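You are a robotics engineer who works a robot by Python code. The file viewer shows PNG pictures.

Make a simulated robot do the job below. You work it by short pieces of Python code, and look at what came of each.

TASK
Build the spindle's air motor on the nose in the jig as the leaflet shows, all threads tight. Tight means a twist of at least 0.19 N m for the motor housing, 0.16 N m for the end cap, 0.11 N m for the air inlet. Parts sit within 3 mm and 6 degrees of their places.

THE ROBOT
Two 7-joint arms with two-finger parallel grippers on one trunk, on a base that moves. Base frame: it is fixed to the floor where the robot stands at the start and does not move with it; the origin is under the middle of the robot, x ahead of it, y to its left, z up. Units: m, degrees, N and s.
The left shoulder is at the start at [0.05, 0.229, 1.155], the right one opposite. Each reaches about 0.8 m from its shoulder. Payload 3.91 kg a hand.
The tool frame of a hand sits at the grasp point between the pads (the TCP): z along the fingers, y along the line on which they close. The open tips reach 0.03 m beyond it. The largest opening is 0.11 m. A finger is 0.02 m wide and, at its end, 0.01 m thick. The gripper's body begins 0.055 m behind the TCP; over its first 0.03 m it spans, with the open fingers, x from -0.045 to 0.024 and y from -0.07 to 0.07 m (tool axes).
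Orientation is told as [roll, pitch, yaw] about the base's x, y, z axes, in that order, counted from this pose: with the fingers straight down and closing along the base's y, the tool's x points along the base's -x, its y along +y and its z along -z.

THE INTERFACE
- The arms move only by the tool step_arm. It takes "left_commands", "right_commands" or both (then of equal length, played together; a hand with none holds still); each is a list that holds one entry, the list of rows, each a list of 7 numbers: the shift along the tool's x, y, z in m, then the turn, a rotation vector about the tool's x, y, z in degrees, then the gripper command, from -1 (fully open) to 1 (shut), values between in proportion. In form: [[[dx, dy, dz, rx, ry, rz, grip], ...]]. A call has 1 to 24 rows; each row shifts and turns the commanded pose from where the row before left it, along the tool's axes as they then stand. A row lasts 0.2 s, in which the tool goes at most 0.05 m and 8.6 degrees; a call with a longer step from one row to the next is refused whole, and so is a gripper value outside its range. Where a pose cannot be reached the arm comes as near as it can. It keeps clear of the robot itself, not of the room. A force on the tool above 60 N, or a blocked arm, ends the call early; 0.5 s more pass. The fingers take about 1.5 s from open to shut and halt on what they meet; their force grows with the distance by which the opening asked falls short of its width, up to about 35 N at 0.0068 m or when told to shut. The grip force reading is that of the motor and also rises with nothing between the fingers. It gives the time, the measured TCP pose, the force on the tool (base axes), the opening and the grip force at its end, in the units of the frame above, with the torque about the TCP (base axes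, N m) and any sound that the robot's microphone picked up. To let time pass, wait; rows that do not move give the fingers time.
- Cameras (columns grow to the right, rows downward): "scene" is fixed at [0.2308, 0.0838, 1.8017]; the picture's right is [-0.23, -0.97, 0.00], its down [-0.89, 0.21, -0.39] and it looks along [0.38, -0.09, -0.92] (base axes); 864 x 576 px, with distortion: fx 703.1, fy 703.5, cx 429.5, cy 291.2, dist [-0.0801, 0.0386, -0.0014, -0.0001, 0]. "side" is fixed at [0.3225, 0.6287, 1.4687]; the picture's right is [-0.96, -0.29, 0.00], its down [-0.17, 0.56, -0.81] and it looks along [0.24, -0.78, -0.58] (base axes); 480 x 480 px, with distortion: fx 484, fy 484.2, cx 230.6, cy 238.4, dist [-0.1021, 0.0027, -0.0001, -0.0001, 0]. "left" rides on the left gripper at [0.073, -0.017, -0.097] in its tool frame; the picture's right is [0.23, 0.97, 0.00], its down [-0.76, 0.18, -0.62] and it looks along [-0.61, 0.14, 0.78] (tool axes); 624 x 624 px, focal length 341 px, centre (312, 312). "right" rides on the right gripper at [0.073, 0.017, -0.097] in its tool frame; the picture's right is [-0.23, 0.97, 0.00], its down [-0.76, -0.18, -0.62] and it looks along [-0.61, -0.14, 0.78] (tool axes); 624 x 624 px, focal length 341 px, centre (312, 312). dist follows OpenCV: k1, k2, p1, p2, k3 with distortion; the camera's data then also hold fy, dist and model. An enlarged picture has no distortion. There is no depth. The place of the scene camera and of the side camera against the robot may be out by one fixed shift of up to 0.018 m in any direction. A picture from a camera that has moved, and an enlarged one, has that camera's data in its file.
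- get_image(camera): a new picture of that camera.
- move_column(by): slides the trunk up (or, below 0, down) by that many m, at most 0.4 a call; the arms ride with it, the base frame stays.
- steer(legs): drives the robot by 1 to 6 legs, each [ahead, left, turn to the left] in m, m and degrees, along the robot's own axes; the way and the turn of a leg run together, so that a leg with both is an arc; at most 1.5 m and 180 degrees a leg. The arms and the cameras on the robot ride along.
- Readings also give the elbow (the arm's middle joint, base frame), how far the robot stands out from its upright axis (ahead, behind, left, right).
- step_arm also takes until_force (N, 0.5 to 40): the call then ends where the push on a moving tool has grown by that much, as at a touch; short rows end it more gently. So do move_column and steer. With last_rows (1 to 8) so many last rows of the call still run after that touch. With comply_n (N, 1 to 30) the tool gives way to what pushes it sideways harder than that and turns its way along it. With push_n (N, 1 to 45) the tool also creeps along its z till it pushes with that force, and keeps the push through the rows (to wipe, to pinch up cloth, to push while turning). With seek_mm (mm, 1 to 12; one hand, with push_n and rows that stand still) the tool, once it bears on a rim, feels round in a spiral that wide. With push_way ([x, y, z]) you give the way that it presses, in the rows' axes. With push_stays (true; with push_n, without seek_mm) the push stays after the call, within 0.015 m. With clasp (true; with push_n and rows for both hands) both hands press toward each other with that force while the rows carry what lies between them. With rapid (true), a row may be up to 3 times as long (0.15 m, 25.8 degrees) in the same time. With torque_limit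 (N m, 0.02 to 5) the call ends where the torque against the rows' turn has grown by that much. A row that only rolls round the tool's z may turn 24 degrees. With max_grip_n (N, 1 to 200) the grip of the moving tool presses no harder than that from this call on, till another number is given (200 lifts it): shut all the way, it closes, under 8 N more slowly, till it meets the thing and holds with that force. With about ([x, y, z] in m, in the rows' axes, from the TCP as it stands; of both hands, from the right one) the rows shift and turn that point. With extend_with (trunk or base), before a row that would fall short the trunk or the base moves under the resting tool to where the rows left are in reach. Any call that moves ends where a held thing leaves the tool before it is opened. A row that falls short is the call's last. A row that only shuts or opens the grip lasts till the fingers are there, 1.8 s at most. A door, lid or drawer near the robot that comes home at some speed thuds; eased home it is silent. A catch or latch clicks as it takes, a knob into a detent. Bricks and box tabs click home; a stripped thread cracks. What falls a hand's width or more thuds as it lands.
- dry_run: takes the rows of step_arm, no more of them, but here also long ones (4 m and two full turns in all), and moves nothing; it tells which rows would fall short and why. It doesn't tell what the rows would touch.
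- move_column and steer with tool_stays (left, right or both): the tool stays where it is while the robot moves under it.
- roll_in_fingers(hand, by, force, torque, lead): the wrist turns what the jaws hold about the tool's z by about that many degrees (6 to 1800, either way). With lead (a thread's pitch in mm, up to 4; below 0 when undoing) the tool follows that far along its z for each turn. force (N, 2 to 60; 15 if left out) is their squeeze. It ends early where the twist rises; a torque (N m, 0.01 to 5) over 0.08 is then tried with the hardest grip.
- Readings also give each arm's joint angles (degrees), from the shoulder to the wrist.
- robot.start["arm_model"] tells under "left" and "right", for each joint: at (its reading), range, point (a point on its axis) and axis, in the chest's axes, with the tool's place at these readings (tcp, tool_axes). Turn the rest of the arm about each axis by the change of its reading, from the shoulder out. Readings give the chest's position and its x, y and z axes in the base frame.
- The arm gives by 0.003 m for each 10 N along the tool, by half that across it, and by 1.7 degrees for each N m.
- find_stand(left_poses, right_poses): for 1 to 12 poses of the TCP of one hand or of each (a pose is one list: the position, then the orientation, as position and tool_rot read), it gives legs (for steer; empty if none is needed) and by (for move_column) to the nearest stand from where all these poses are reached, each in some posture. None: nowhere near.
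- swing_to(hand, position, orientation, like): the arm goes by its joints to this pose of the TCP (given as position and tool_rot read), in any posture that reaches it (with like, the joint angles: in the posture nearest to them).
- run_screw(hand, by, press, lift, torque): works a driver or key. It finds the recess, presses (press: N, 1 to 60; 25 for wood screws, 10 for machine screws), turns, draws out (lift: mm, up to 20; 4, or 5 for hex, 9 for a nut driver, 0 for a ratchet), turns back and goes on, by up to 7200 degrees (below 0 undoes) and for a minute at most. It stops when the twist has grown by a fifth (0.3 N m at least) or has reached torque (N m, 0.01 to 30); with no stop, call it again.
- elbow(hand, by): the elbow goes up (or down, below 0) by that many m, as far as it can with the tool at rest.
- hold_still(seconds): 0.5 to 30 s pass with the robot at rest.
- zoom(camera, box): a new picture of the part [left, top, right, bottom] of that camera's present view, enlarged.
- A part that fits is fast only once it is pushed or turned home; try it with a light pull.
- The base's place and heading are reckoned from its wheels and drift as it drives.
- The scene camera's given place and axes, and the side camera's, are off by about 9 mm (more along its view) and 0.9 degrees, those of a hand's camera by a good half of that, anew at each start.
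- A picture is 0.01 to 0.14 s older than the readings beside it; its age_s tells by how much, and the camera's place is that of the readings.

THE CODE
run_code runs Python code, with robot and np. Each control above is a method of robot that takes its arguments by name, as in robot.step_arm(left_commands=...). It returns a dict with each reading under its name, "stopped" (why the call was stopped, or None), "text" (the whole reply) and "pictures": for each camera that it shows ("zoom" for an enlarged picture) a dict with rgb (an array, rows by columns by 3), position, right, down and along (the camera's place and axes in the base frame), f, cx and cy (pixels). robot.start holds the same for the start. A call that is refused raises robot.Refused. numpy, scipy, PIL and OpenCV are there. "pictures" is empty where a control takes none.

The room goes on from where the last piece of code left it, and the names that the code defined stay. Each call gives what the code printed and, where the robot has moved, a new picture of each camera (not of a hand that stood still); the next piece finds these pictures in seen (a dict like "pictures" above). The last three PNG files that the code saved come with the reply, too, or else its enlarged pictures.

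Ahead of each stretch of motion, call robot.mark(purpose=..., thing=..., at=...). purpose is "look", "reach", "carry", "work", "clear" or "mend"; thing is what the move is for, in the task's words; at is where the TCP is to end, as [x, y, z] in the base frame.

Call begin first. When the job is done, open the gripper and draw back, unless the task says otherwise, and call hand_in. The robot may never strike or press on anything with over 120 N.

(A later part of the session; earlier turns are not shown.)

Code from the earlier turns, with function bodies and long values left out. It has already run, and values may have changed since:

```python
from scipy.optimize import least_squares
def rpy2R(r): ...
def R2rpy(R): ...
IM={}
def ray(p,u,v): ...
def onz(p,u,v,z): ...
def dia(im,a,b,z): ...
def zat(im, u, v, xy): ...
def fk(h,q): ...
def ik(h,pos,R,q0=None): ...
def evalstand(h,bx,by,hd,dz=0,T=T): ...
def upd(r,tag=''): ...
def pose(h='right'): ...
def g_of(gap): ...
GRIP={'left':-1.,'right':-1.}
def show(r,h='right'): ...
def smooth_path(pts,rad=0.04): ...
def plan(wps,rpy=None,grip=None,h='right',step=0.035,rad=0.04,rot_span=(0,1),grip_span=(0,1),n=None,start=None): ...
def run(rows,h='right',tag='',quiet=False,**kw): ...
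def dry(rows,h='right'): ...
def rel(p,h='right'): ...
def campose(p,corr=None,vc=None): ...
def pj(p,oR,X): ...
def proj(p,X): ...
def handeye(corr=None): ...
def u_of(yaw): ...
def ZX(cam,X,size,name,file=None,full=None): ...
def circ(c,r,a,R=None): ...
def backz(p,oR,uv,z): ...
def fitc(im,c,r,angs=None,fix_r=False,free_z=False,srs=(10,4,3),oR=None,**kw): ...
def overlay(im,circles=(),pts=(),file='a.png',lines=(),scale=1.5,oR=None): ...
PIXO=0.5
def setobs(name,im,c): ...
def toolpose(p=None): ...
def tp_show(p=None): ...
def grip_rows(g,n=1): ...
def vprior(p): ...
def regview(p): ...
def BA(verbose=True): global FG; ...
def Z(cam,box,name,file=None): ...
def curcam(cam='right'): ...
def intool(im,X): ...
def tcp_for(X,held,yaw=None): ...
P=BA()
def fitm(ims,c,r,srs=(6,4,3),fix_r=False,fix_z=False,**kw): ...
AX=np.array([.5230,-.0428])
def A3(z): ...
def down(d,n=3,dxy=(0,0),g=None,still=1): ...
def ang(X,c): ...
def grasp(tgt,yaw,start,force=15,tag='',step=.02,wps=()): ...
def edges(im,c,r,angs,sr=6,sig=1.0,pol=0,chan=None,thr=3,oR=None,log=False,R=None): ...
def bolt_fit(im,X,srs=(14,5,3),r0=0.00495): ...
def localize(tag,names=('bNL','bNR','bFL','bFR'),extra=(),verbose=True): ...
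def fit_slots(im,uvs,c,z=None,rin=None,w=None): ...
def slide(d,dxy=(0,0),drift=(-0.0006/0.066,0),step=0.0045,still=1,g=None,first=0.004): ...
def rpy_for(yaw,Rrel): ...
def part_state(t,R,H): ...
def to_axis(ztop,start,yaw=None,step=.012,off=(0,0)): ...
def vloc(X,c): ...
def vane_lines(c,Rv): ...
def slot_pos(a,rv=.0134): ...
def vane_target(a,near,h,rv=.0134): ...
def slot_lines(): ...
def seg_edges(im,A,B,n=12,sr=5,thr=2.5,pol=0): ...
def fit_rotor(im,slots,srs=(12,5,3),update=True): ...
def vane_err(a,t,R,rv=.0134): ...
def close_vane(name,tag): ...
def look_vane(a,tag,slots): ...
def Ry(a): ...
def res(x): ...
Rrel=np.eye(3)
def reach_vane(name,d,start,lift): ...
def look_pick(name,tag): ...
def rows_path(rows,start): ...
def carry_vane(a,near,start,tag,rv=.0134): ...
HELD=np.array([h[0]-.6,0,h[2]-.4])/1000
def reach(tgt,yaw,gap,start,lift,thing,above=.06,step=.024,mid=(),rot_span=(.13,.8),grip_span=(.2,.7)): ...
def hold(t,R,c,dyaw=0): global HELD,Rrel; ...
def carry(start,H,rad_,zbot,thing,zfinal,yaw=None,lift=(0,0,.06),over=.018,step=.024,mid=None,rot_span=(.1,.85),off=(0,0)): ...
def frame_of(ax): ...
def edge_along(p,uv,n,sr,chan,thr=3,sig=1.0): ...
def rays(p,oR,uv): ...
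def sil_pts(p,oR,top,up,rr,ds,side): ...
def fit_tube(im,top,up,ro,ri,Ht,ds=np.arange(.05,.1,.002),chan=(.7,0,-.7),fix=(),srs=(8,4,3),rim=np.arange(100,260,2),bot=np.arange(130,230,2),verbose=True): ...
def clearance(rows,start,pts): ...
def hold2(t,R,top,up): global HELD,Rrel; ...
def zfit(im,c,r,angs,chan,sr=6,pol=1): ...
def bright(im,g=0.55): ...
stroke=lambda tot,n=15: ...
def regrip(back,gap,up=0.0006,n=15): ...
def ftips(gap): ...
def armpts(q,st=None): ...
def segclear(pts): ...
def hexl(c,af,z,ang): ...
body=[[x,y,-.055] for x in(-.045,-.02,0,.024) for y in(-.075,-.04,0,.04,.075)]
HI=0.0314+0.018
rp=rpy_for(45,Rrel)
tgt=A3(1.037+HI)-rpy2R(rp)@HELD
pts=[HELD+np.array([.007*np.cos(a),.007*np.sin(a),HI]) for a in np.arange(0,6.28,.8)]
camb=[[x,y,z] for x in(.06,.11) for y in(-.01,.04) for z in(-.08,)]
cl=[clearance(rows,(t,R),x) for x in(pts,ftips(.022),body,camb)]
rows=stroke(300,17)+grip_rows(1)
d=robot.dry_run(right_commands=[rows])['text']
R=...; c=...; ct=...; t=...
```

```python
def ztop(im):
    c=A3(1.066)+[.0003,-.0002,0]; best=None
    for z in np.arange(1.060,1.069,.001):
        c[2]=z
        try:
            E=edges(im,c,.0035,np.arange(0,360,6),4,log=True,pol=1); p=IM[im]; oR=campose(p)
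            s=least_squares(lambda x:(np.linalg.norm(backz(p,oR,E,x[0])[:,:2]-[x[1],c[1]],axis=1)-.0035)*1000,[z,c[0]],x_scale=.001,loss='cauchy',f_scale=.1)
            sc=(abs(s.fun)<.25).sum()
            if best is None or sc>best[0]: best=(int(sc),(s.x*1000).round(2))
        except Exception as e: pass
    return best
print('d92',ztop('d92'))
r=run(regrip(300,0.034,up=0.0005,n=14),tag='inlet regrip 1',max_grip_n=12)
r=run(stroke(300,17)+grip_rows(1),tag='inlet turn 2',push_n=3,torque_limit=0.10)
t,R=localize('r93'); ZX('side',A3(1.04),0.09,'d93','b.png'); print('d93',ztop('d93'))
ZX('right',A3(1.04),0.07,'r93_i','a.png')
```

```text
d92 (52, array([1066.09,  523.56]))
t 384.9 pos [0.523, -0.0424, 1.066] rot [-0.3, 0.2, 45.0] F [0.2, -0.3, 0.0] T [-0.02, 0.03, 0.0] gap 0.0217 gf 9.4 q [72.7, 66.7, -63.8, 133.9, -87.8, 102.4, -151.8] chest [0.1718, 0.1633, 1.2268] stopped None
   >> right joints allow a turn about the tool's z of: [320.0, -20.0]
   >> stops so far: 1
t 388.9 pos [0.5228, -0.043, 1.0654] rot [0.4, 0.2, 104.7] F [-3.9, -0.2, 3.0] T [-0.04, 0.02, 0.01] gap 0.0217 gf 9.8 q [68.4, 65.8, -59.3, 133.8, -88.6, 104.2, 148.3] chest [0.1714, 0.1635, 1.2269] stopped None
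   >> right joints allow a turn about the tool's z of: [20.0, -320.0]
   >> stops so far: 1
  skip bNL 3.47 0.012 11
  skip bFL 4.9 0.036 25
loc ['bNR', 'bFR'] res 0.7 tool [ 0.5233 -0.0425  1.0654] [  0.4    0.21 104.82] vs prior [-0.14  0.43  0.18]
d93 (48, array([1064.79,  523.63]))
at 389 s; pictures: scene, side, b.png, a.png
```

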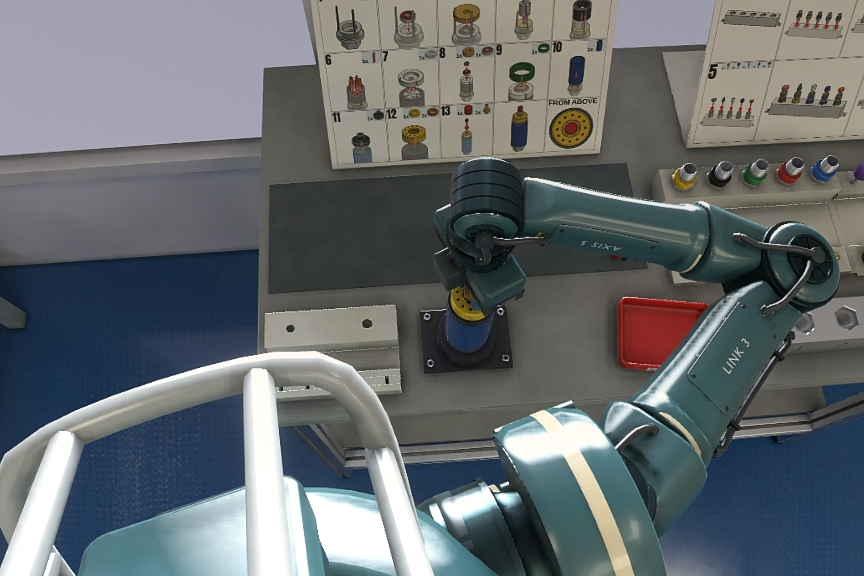

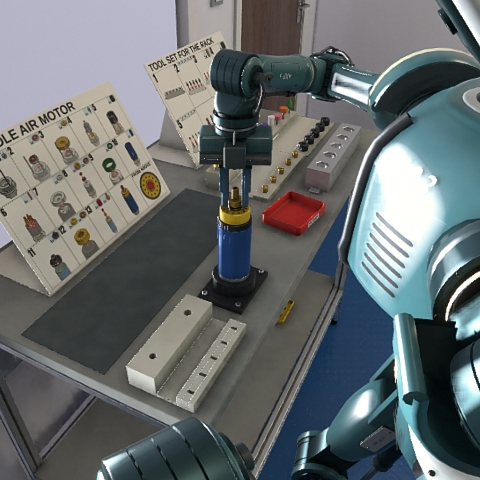

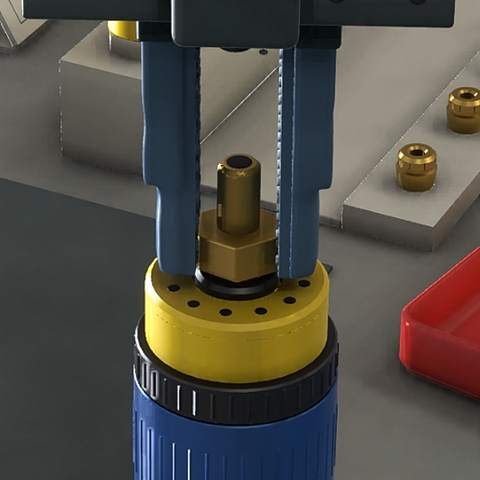

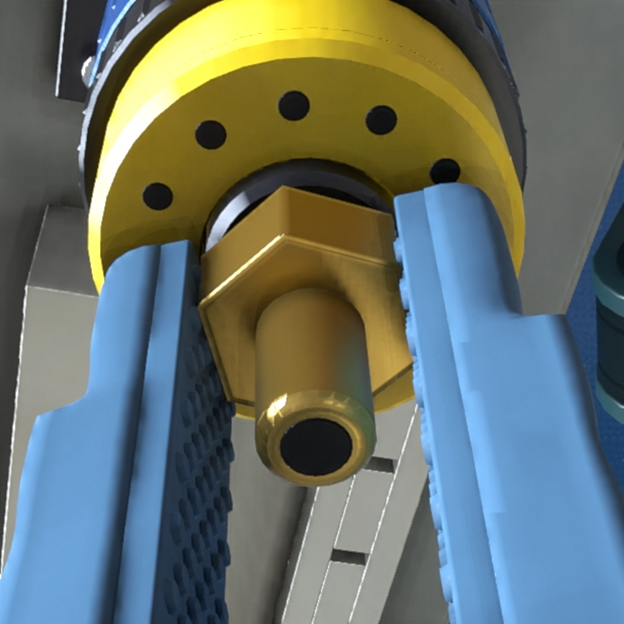

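```python
r=run(regrip(300,0.034,up=0.0018,n=14),tag='inlet regrip 2',max_grip_n=12)
r=run(stroke(300,18)+grip_rows(1),tag='inlet turn 3',push_n=3,torque_limit=0.09)
t,R=localize('r94'); ZX('side',A3(1.04),0.09,'d94','b.png'); print('d94',ztop('d94')); print('elbow',r['right_elbow'])
```

```text
t 393.9 pos [0.5229, -0.0422, 1.066] rot [0.1, 0.4, 45.0] F [0.2, 0.1, -0.3] T [0.01, 0.01, -0.01] gap 0.0217 gf 10.7 q [65.8, 65.1, -56.4, 133.8, -89.2, 105.4, -151.9] chest [0.1718, 0.1643, 1.2277] stopped None
   >> right joints allow a turn about the tool's z of: [320.0, -20.0]
   >> stops so far: 1
t 398.0 pos [0.5235, -0.0416, 1.0653] rot [0.2, 0.2, 104.9] F [-1.9, 0.2, 2.3] T [0.02, 0.06, 0.01] gap 0.0217 gf 9.7 q [62.0, 64.2, -52.4, 134.0, -90.2, 106.9, 148.2] chest [0.1713, 0.1645, 1.2277] stopped None
   >> right joints allow a turn about the tool's z of: [20.0, -320.0]
   >> stops so far: 1
  skip bNL 3.23 0.011 24
  skip bFL 4.94 0.035 22
loc ['bNR', 'bFR'] res 0.3 tool [ 0.5233 -0.0421  1.0646] [  0.28   0.19 104.87] vs prior [ 0.23 -0.72  0.1 ]
d94 (55, array([1063.72,  523.6 ]))
elbow [0.4213, -0.3119, 1.1693]
at 398 s; pictures: scene, side, b.png
```

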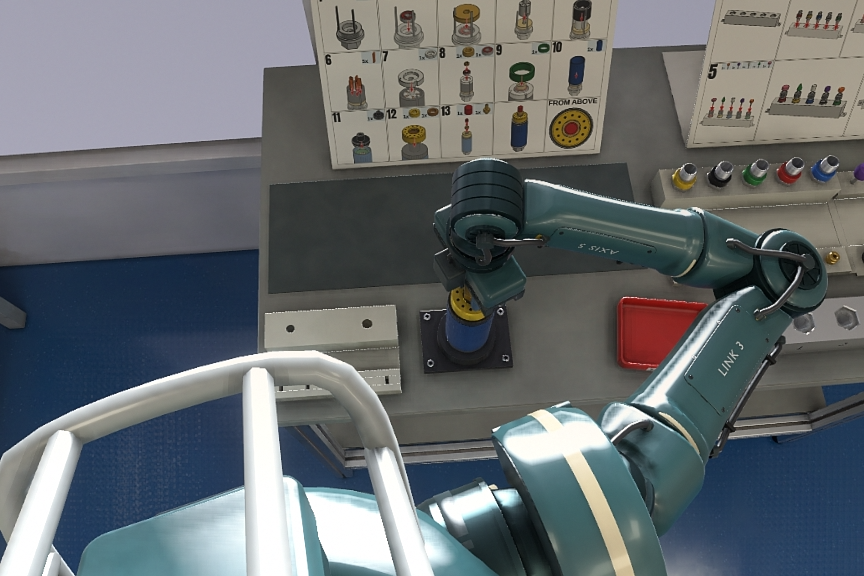

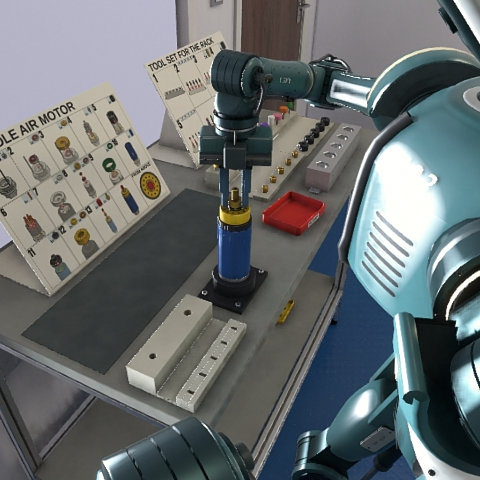

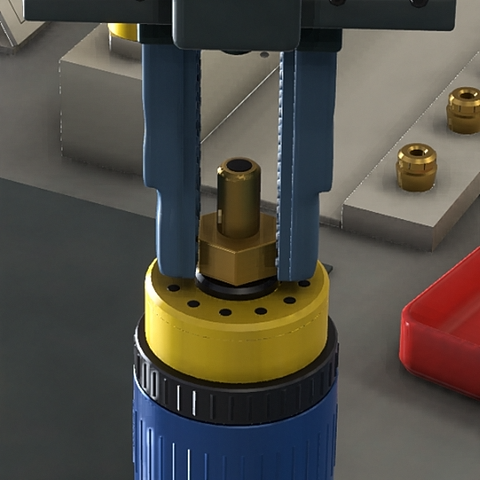

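```python
r=run(regrip(300,0.034,up=0.0020,n=14)[:-1],tag='inlet regrip 3',max_grip_n=200)
r=robot.roll_in_fingers(hand='right',by=720,force=12,torque=0.18,lead=1.3); upd(r,'roll inlet'); show(r); print('elbow',r['right_elbow'])
GRIP['right']=g_of(r['right_finger_gap'])
t,R=localize('r95'); ZX('side',A3(1.04),0.09,'d95','b.png'); print('d95',ztop('d95'))
ZX('right',A3(1.04),0.07,'r95_i','a.png')
```

```text
t 401.5 pos [0.5243, -0.0417, 1.0651] rot [0.1, 0.3, 45.2] F [0.6, -0.6, 0.2] T [0.01, 0.03, -0.01] gap 0.0344 gf 0.1 q [63.5, 64.7, -54.4, 133.8, -90.0, 106.0, -152.3] chest [0.1719, 0.1623, 1.2299] stopped None
   >> right joints allow a turn about the tool's z of: [320.0, -20.0]
   >> stops so far: 1
t 436.4 pos [0.5232, -0.0438, 1.0634] rot [-0.3, -0.3, -79.0] F [-0.4, 0.7, -0.5] T [-0.01, 0.02, -0.01] gap 0.0345 gf 0.0 q [56.5, 62.5, -46.7, 134.1, -91.9, 109.7, -28.2] chest [0.172, 0.1623, 1.2299] stopped the twist at the wrist rose to the torque asked for
   >> stops so far: 1
   >> fingers rolled: 534.0
   >> strokes: 5
   >> stopped: the twist at the wrist rose to the torque asked for
elbow [0.4209, -0.3052, 1.1562]
  skip bNR 12.78 0.044 7
  skip bFR 1499.0 nan 0
loc ['bNL', 'bFL'] res 0.2 tool [ 0.5231 -0.0425  1.0637] [ -0.28  -0.25 -79.02] vs prior [-0.16  0.37  0.04]
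d95 (51, array([1061.72,  523.33]))
at 436 s; pictures: scene, right, side, b.png, a.png
```

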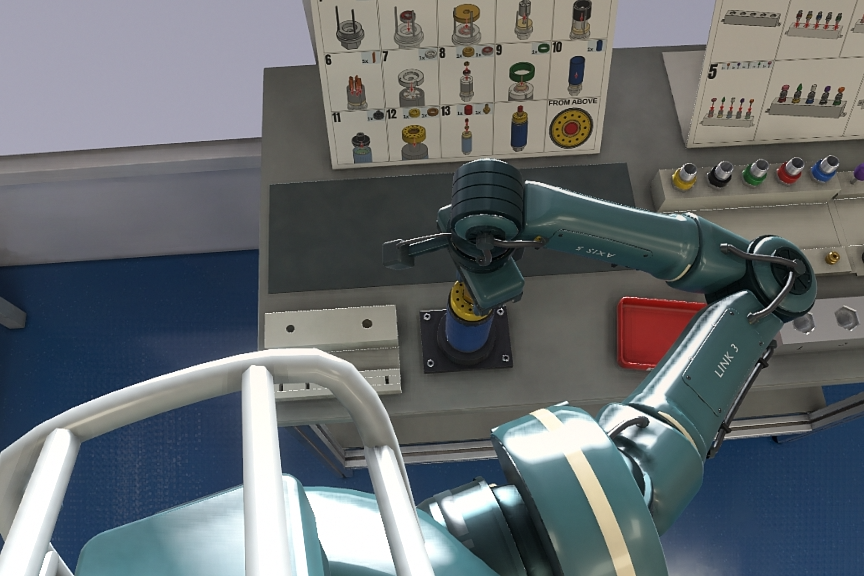

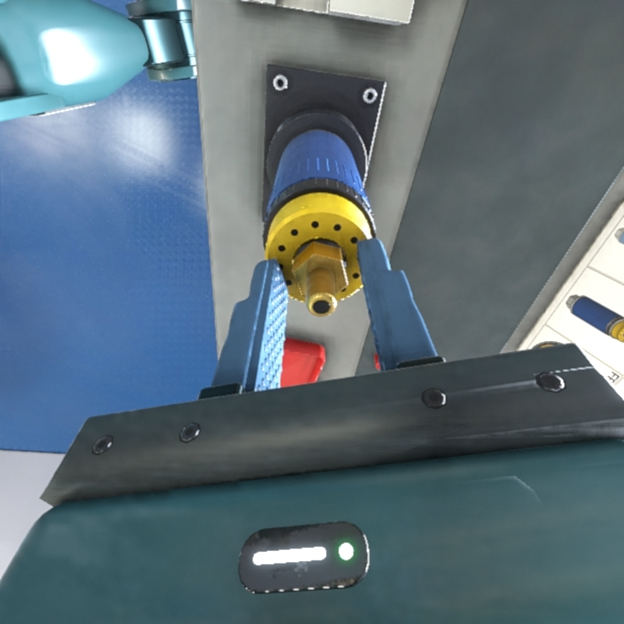

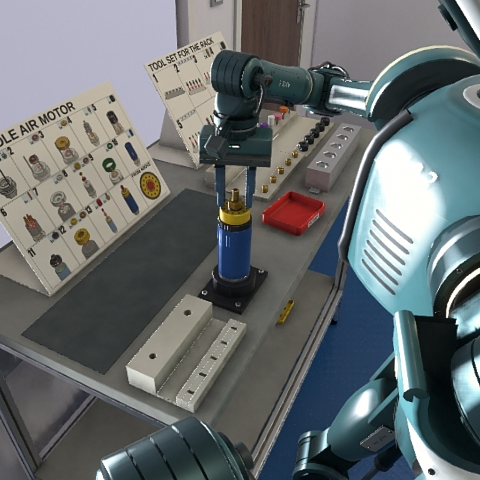

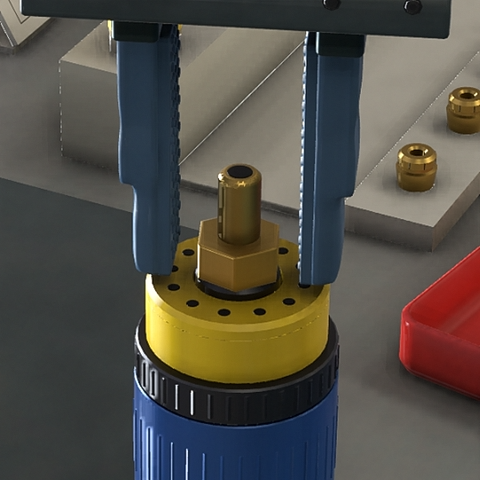

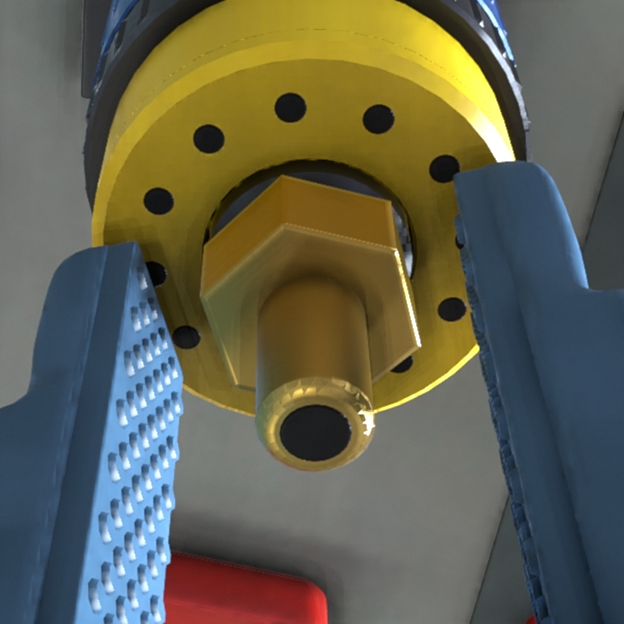

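```python
Rm=fitm({'r59_red':None,'r79_red':None,'r11_red':None},P['red'],0.0085); print('red',Rm)
Rc_=np.array([0.602,-0.2944,0.867]); print(fitc('r11_red',Rc_,.0088),fitc('r59_red',Rc_,.0088))
OBST={'housing':(AX,.030,1.009),'cover':(AX,.0262,1.028),'hex':(AX,.0127,1.0425),'nipple':(AX,.006,1.062)}
tg=np.array([Rc_[0],Rc_[1],0.8842])
rows=plan([t+[0,0,.05],[0.555,-0.145,1.10],tg+[0,0,.075],tg],rpy=[0,0,-79],grip=g_of(0.034),start=(t,R),step=.024,rad=.03)+grip_rows(g_of(.034))
cl=[clearance(rows,(t,R),x) for x in(ftips(.0345),body,camb)]; print(len(rows),cl)
for p_,R_ in rows_path(rows,(t,R)): print(((p_-A3(0))*1000).round(0),end='; ')
d=robot.dry_run(right_commands=[rows])['text']; print(d)
if 'every row' in d and cl[0]['hex']>3 and cl[0]['nipple']>6 and min(cl[2].values())>25:
    robot.mark(purpose='reach',thing='red cap',at=tg.tolist())
    r=run(rows,tag='at red'); print('elbow',r['right_elbow'])
    ZX('right',Rc_-[0,0,.005],0.06,'r96_r'); tp_show(); c=fitc('r96_r',Rc_,.0085,srs=(20,4,3)); print(c,intool('r96_r',c[0]))
    overlay('r96_r',[(c[0],c[1]),([*c[0][:2],.85],.009)],[],file='a.png',scale=1.5)
    ZX('scene',A3(1.03),0.09,'s96','b.png'); ZX('side',A3(.97),0.2,'d96','c.png')
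```

```text
red (array([ 0.6018, -0.2945,  0.8673]), np.float64(0.00846), 0.08, 138)
(array([ 0.6025, -0.2944,  0.867 ]), np.float64(0.008921969739636314), 0.046, 114) (array([ 0.6019, -0.2942,  0.867 ]), np.float64(0.008258601774092125), 0.066, 45)
21 [{'housing': 24.5, 'cover': 5.6, 'hex': 4.5, 'nipple': 11.1}, {'housing': 109.6, 'cover': 90.6, 'hex': 76.2, 'nipple': 56.7}, {'housing': 104.7, 'cover': 93.1, 'hex': 91.3, 'nipple': 81.3}]
[   0.    0. 1064.]; [   0.    0. 1072.]; [   0.   -0. 1089.]; [   4.  -11. 1108.]; [  11.  -33. 1109.]; [  17.  -56. 1106.]; [  24.  -78. 1103.]; [  31.  -99. 1097.]; [  37. -118. 1085.]; [  42. -135. 1069.]; [  47. -151. 1054.]; [  53. -168. 1038.]; [  58. -185. 1022.]; [  63. -201. 1007.]; [  68. -218.  991.]; [  74. -234.  975.]; [  77. -247.  956.]; [  79. -251.  933.]; [  79. -252.  910.]; [  79. -252.  892.]; [  79. -252.  884.]; [  79. -252.  884.]; every row is in reach
t 440.8 pos [0.6015, -0.2957, 0.8843] rot [0.3, 0.1, -79.0] F [0.5, 0.8, -0.7] T [-0.01, 0.04, -0.01] gap 0.0345 gf 0.1 q [43.5, 83.7, -66.6, 93.1, -96.2, 67.1, -84.1] chest [0.1722, 0.163, 1.224] stopped None
   >> right joints allow a turn about the tool's z of: [250.0, -80.0]
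   >> stops so far: 1
elbow [0.3306, -0.3565, 1.189]
camtool [ 0.6018 -0.2944  0.8847] [  0.24   0.09 -78.99]
(array([ 0.6023, -0.2941,  0.867 ]), np.float64(0.009056306464302092), 0.031, 112) [ 0.2   0.46 17.68]
at 441 s; pictures: scene, right, side, a.png, b.png, c.png
```

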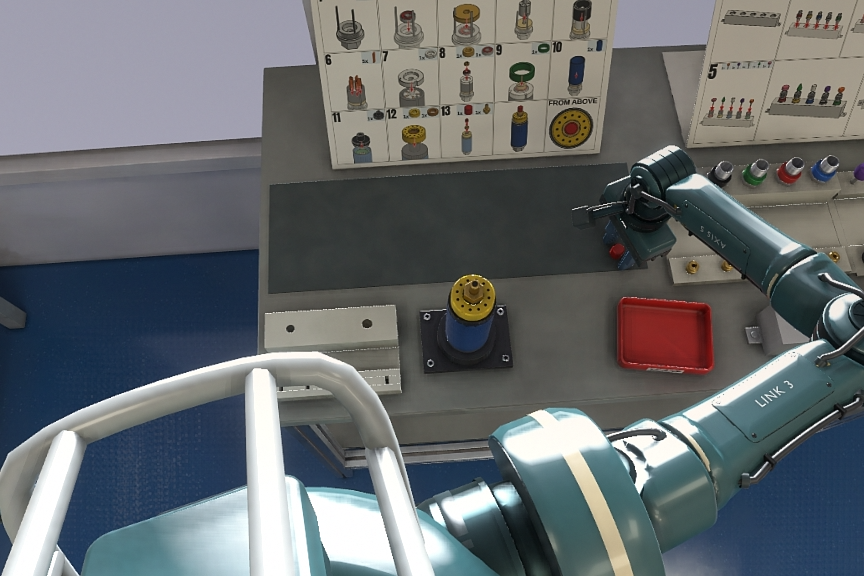

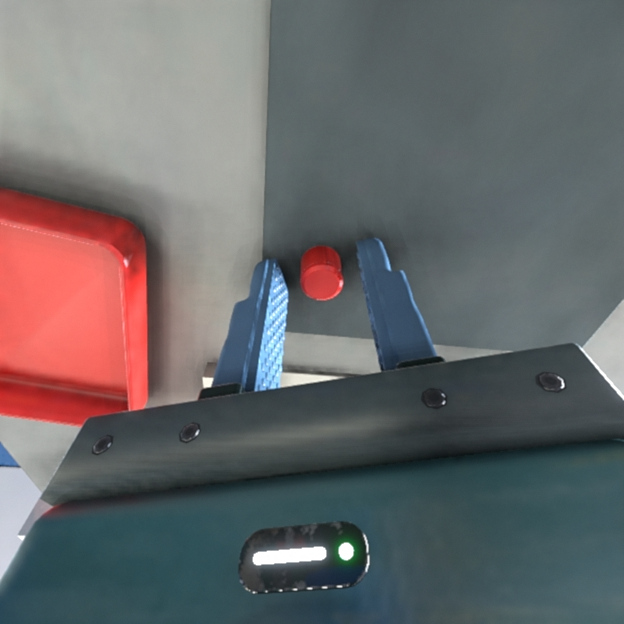

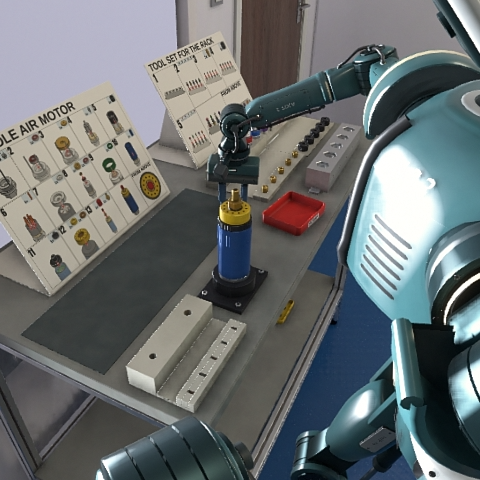

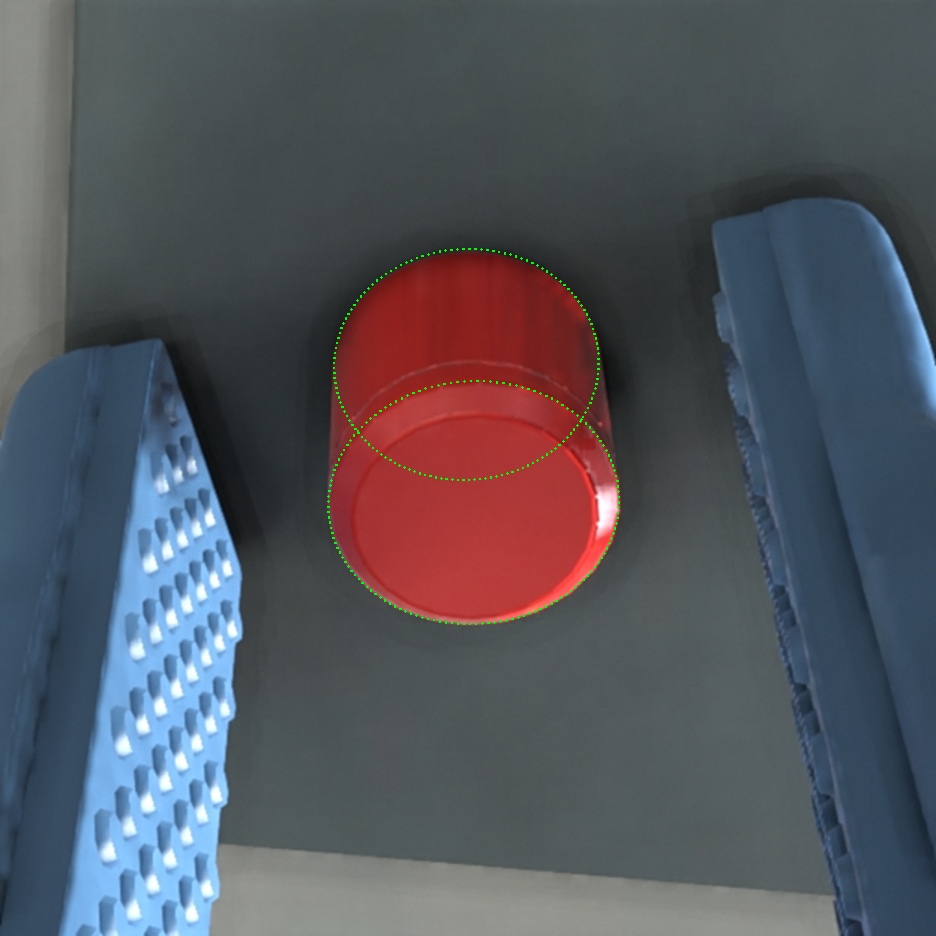

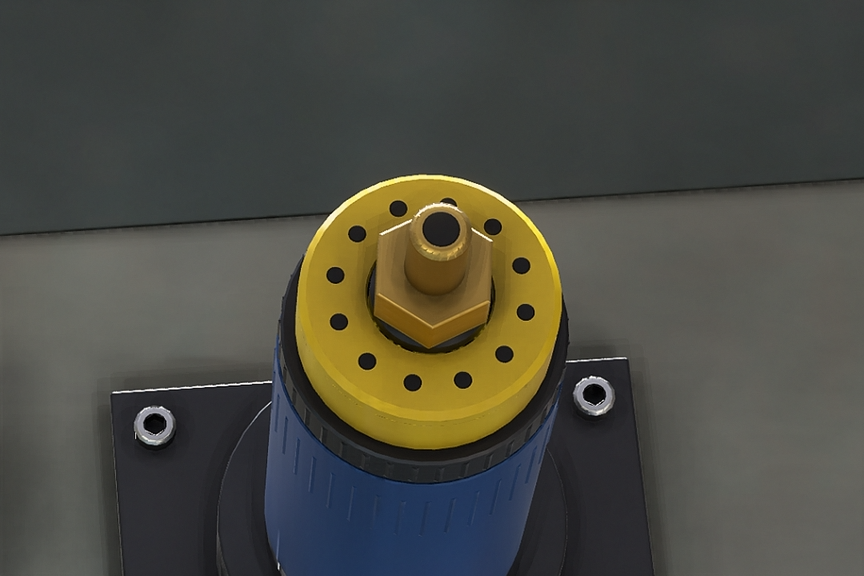

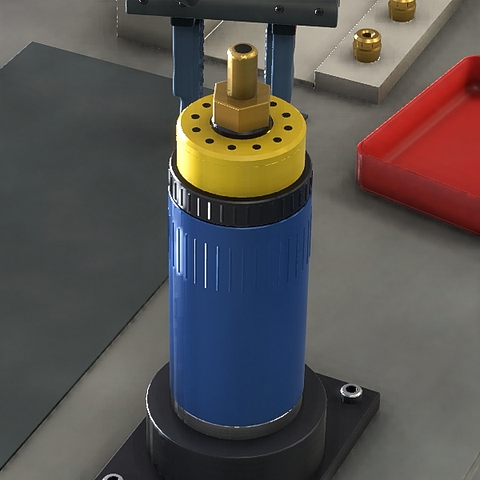

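```python
NIP=fitm({'s96':None,'d95':None,'r95_i':None},A3(1.0617),0.0035,log=True,pol=1); print('nipple',NIP,(NIP[0]-A3(0))*1000)
r=run(grip_rows(1),tag='grip red',max_grip_n=20)
ZX('right',Rc_-[0,0,.005],0.06,'r97_r'); t,R=toolpose(); print(t,R2rpy(R))
cb_=fitc('r97_r',[t[0],t[1],.8502],0.009,angs=np.arange(50,150,2),fix_r=True,chan=[-.7,.35,.35],pol=1,srs=(16,4,3)); print(cb_,intool('r97_r',cb_[0]))
cf=fitc('r97_r',[t[0],t[1],.867],0.009,angs=np.arange(230,330,2),fix_r=True,chan=[-.7,.35,.35],pol=1,srs=(16,4,3)); print(cf,intool('r97_r',cf[0]))
top=np.array([*((cb_[0][:2]+cf[0][:2])/2),0.8685]); HR=0.0185
if .015<r['right_finger_gap']<.019 and np.abs(intool('r97_r',top)[:2]).max()<1.5:
    hold(t,R,top)
    r=carry((t,R),HR,0.009,1.068,'red cap',1.046,yaw=-79,lift=(0,0,.12),over=.02,step=.023,off=tuple(NIP[0][:2]-AX))
    print('elbow',r['right_elbow'])
    t,R=localize('r98'); ct,cb=part_state(t,R,HR)
    ZX('right',ct-[0,0,.02],0.06,'r98_r'); ZX('side',A3(1.06),0.09,'d98')
    overlay('r98_r',[(ct-[0,0,.0015],.009),(cb,.009),(NIP[0]-[0,0,.0194],.006,(0,255,255))],[],file='a.png',scale=1.5)
    overlay('d98',[(ct-[0,0,.0015],.009),(cb,.009),(NIP[0],.0035,(0,255,255))],[],file='b.png',scale=2)
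```

```text
nipple (array([ 0.5229, -0.0429,  1.062 ]), np.float64(0.00355), 0.151, 339) [  -0.0621   -0.0661 1061.9692]
t 442.2 pos [0.603, -0.2948, 0.8855] rot [0.3, 0.1, -79.0] F [1.4, -1.0, 0.1] T [0.04, 0.01, -0.03] gap 0.0172 gf 20.9 q [43.5, 83.7, -66.5, 93.0, -96.2, 67.3, -84.2] chest [0.1723, 0.163, 1.224] stopped None
   >> right joints allow a turn about the tool's z of: [250.0, -80.0]
   >> stops so far: 1
[ 0.6027 -0.2947  0.885 ] [  0.284    0.102  -78.9662]
(array([ 0.6027, -0.2948,  0.8502]), 0.009, 0.022, 50) [-0.15 -0.2  34.85]
(array([ 0.6027, -0.2948,  0.867 ]), 0.009, 0.022, 47) [-0.08 -0.09 18.05]
held [-0.0963 -0.0954 16.5455]
clear {'housing': 59.0, 'cover': 40.0, 'hex': 25.5, 'nipple': 6.0}
t 446.8 pos [0.5226, -0.0416, 1.1026] rot [0.3, 0.1, -79.1] F [-0.6, 0.7, 0.0] T [0.01, -0.02, 0.03] gap 0.0172 gf 20.7 q [77.3, 65.4, -59.8, 133.0, -81.3, 106.9, -26.3] chest [0.1731, 0.1633, 1.2238] stopped None
   >> right joints allow a turn about the tool's z of: [200.0, -140.0]
   >> stops so far: 1
elbow [0.4268, -0.3135, 1.2026]
  skip bNR 9.86 0.005 4
  skip bFR 4.83 0.052 12
loc ['bNL', 'bFL'] res 0.4 tool [ 0.5225 -0.0408  1.1023] [  0.26   0.11 -79.05] vs prior [-0.78  0.25 -0.27]
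  top [  -0.52    1.92 1085.72] bottom [  -0.53    1.92 1067.22] rpy [ -0.03   0.   -79.05]
at 447 s; pictures: scene, right, side, a.png, b.png
```

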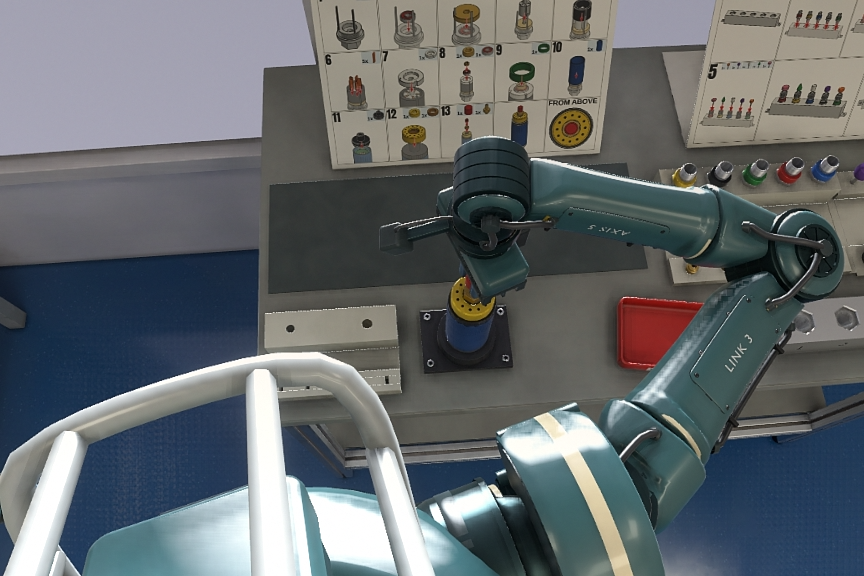

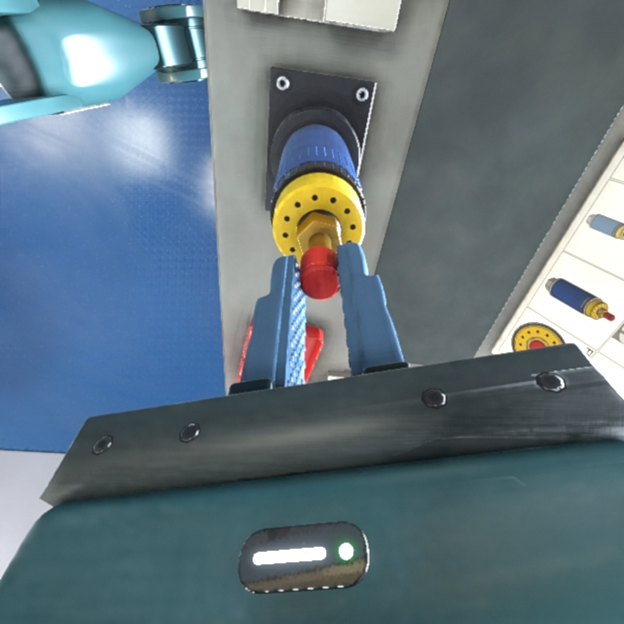

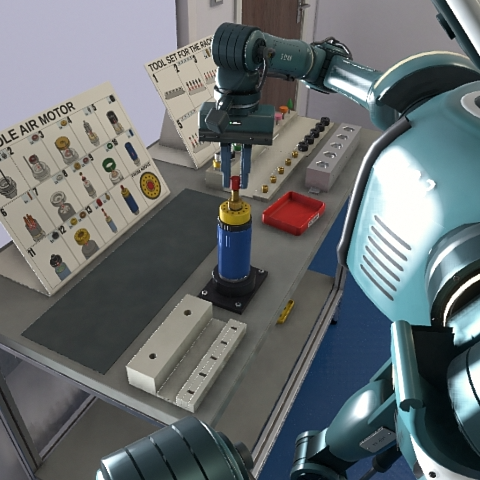

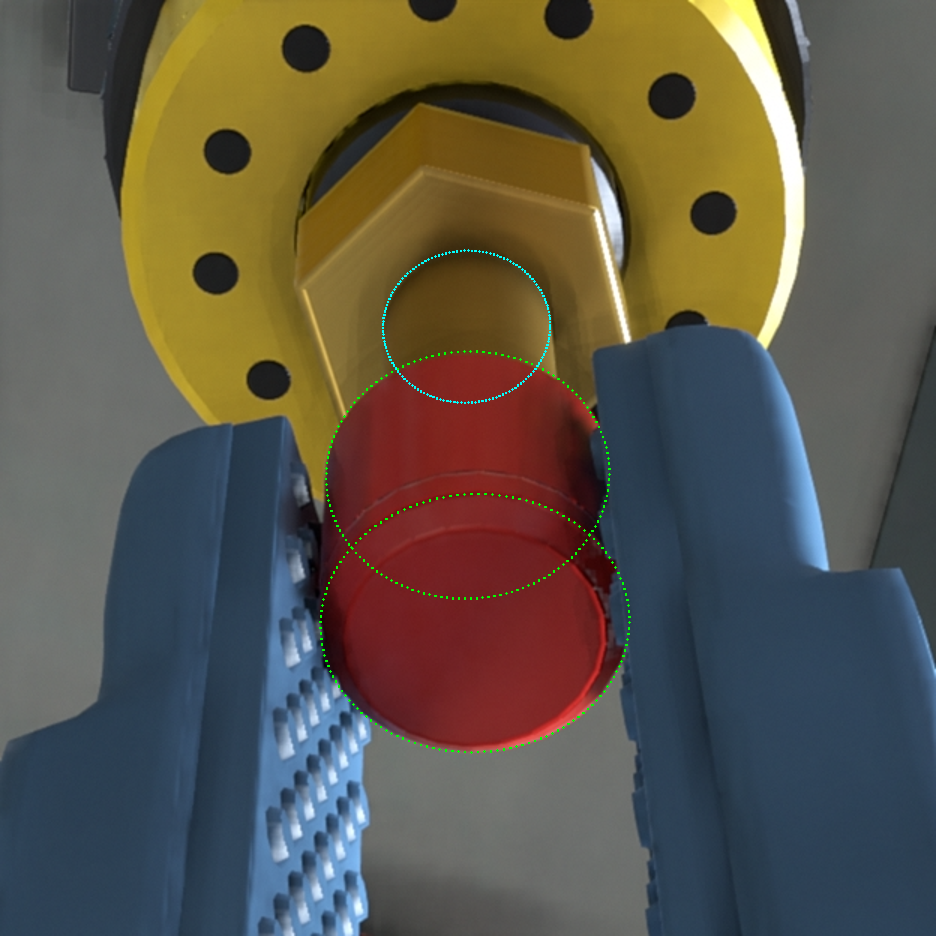

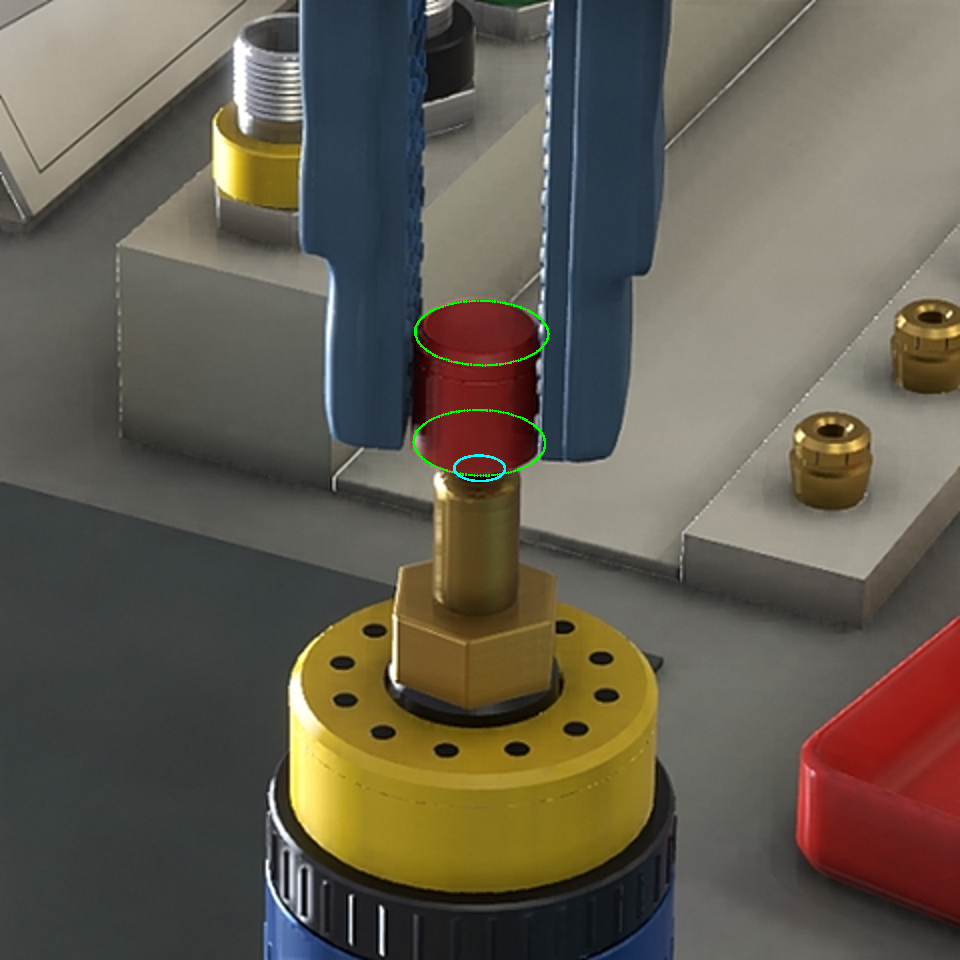

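```python
Rc=pose()[1]
rows=[[*map(float,Rc.T@np.array([0.0004,-0.0017,-0.0008])),0,0,0,1.]]+slide(0.022,(0,0),first=0.0015,step=.003)
r=run(rows,tag='red down',until_force=8)
t,R=localize('r99'); ct,cb=part_state(t,R,HR)
ZX('right',ct-[0,0,.01],0.06,'r99_r'); ZX('side',A3(1.05),0.09,'d99')
overlay('r99_r',[(ct-[0,0,.0015],.009),(cb,.009)],[],file='a.png',scale=1.5)
overlay('d99',[(ct-[0,0,.0015],.009),(cb,.009)],[],file='b.png',scale=2)
```

```text
t 448.7 pos [0.5235, -0.0441, 1.0934] rot [0.2, 0.1, -79.0] F [-1.1, -0.2, 0.7] T [0.01, 0.02, 0.01] gap 0.0172 gf 20.4 q [75.8, 66.2, -60.2, 133.2, -82.7, 105.9, -27.3] chest [0.1731, 0.1632, 1.2237] stopped stopped in row 7 (right hand): the force on the tool changed by as much as was asked; the commanded pose now lies on the row's line, as far along as the tool got
   >> right joints allow a turn about the tool's z of: [200.0, -140.0]
   >> stops so far: 1
   >> stopped in row 7 (right hand): the force on the tool changed by as much as was asked; the commanded pose now lies on the row's line, as far along as the tool got
  skip bNR 13378.38 nan 0
  skip bFR 4.87 0.05 12
loc ['bNL', 'bFL'] res 0.3 tool [ 0.5238 -0.0434  1.0934] [  0.18   0.13 -79.01] vs prior [-0.66  0.   -0.16]
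  top [   0.76   -0.69 1076.86] bottom [   0.73   -0.69 1058.36] rpy [ -0.11   0.03 -79.01]
at 449 s; pictures: scene, right, side, a.png, b.png
```

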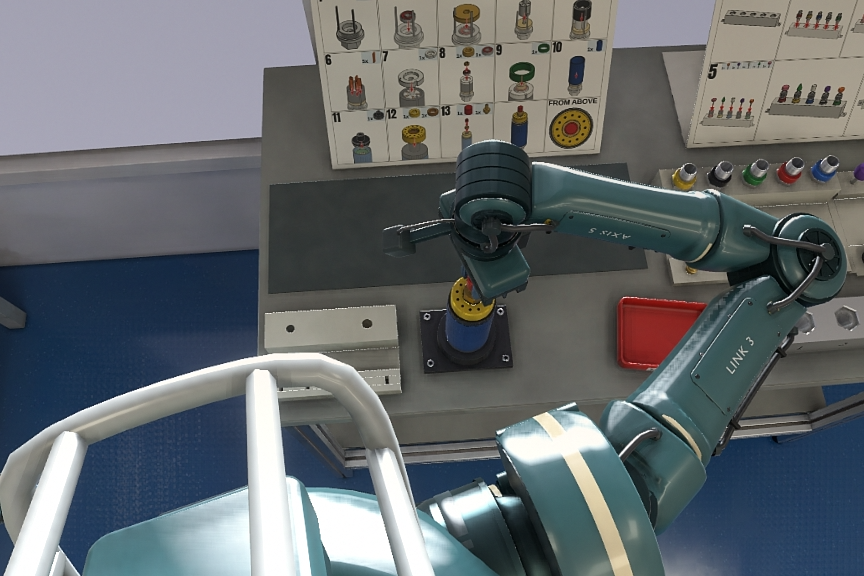

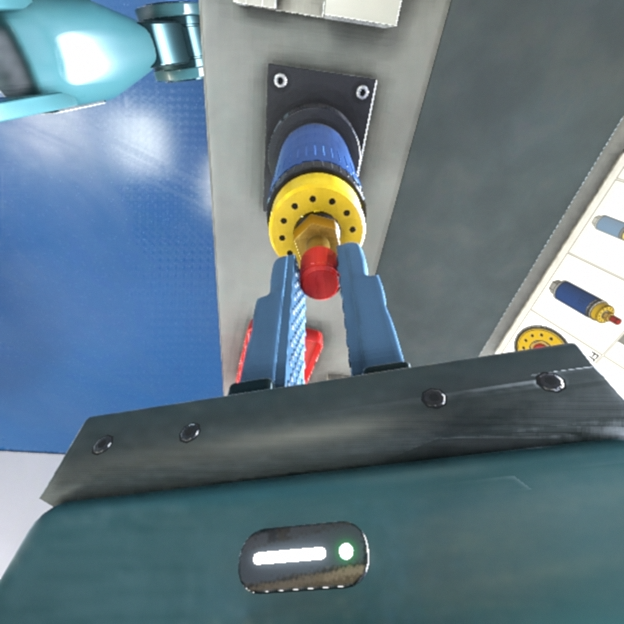

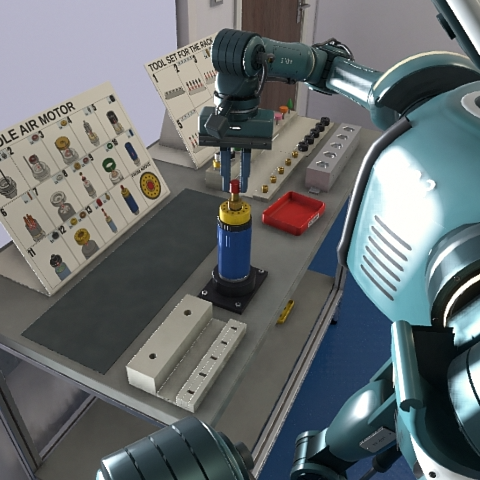

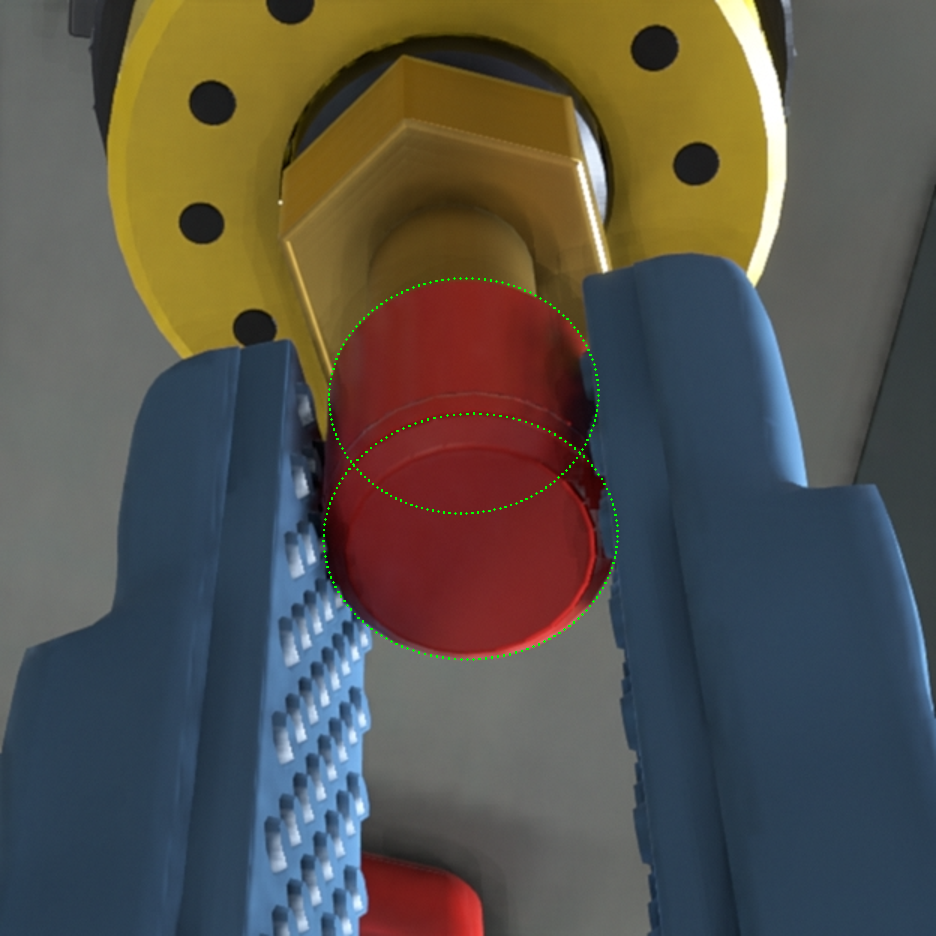

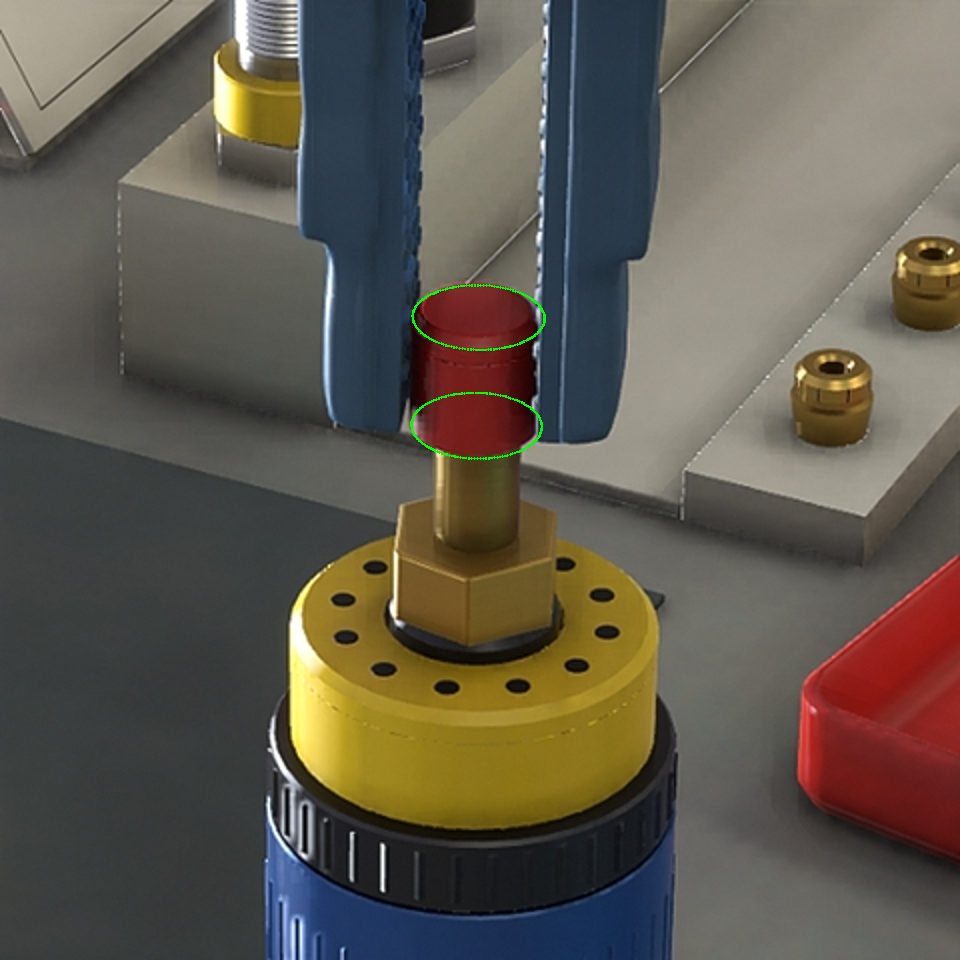

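```python
pk={'r99_r':(1.5,[(0,1,(408,121)),(1,1,(285,240)),(-1,1,(579,162)),(0,0,(406,56)),(-1,0,(571,97)),(1,0,(284,173))]),
    'd99':(2,[(0,1,(469,577)),(-1,1,(396,554)),(1,1,(556,558)),(-2,1,(398,505)),(2,1,(557,512)),(0,0,(469,646))])}
def res(x):
    out=[]
    for im,(sc,L) in pk.items():
        for k,lev,uv in L:
            a=np.radians(x[3]+60*k); X=[x[0]+x[4]*np.cos(a),x[1]+x[4]*np.sin(a),x[2]-(0 if lev else x[5])]
            out.append((proj(im,X)[0]-((np.array(uv)+.5)/sc-.5+PIXO))*(1 if im[0]=='r' else 2))
    return np.concatenate(out)
s=least_squares(res,[*AX,1.042,97,.0125,.0115],x_scale=[.001,.001,.001,1,.001,.001]); print((s.x[:2]-AX)*1000,s.x[2:],s.fun.round(1))
print('cap',(cb[:2]-AX)*1000)
ZX('scene',A3(1.06),0.06,'s99'); overlay('s99',[(ct-[0,0,.0015],.009),(cb,.009)],[],file='a.png',lines=[hexl(s.x,.022,s.x[2],s.x[3])],scale=1.3)
```

```text
[ 0.4071 -0.5215] [  1.0414 103.7635   0.0127   0.011 ] [-1.4 -0.8 -1.7  0.2  1.8 -0.5 -0.5  0.5  1.  -0.1  2.6  0.3  2.5  2.1 -1.  -2.2 -3.   0.5  2.8 -0.2 -0.2 -0.7  1.2  0.4]
cap [ 0.7269 -0.6868]
at 449 s; pictures: a.png
```

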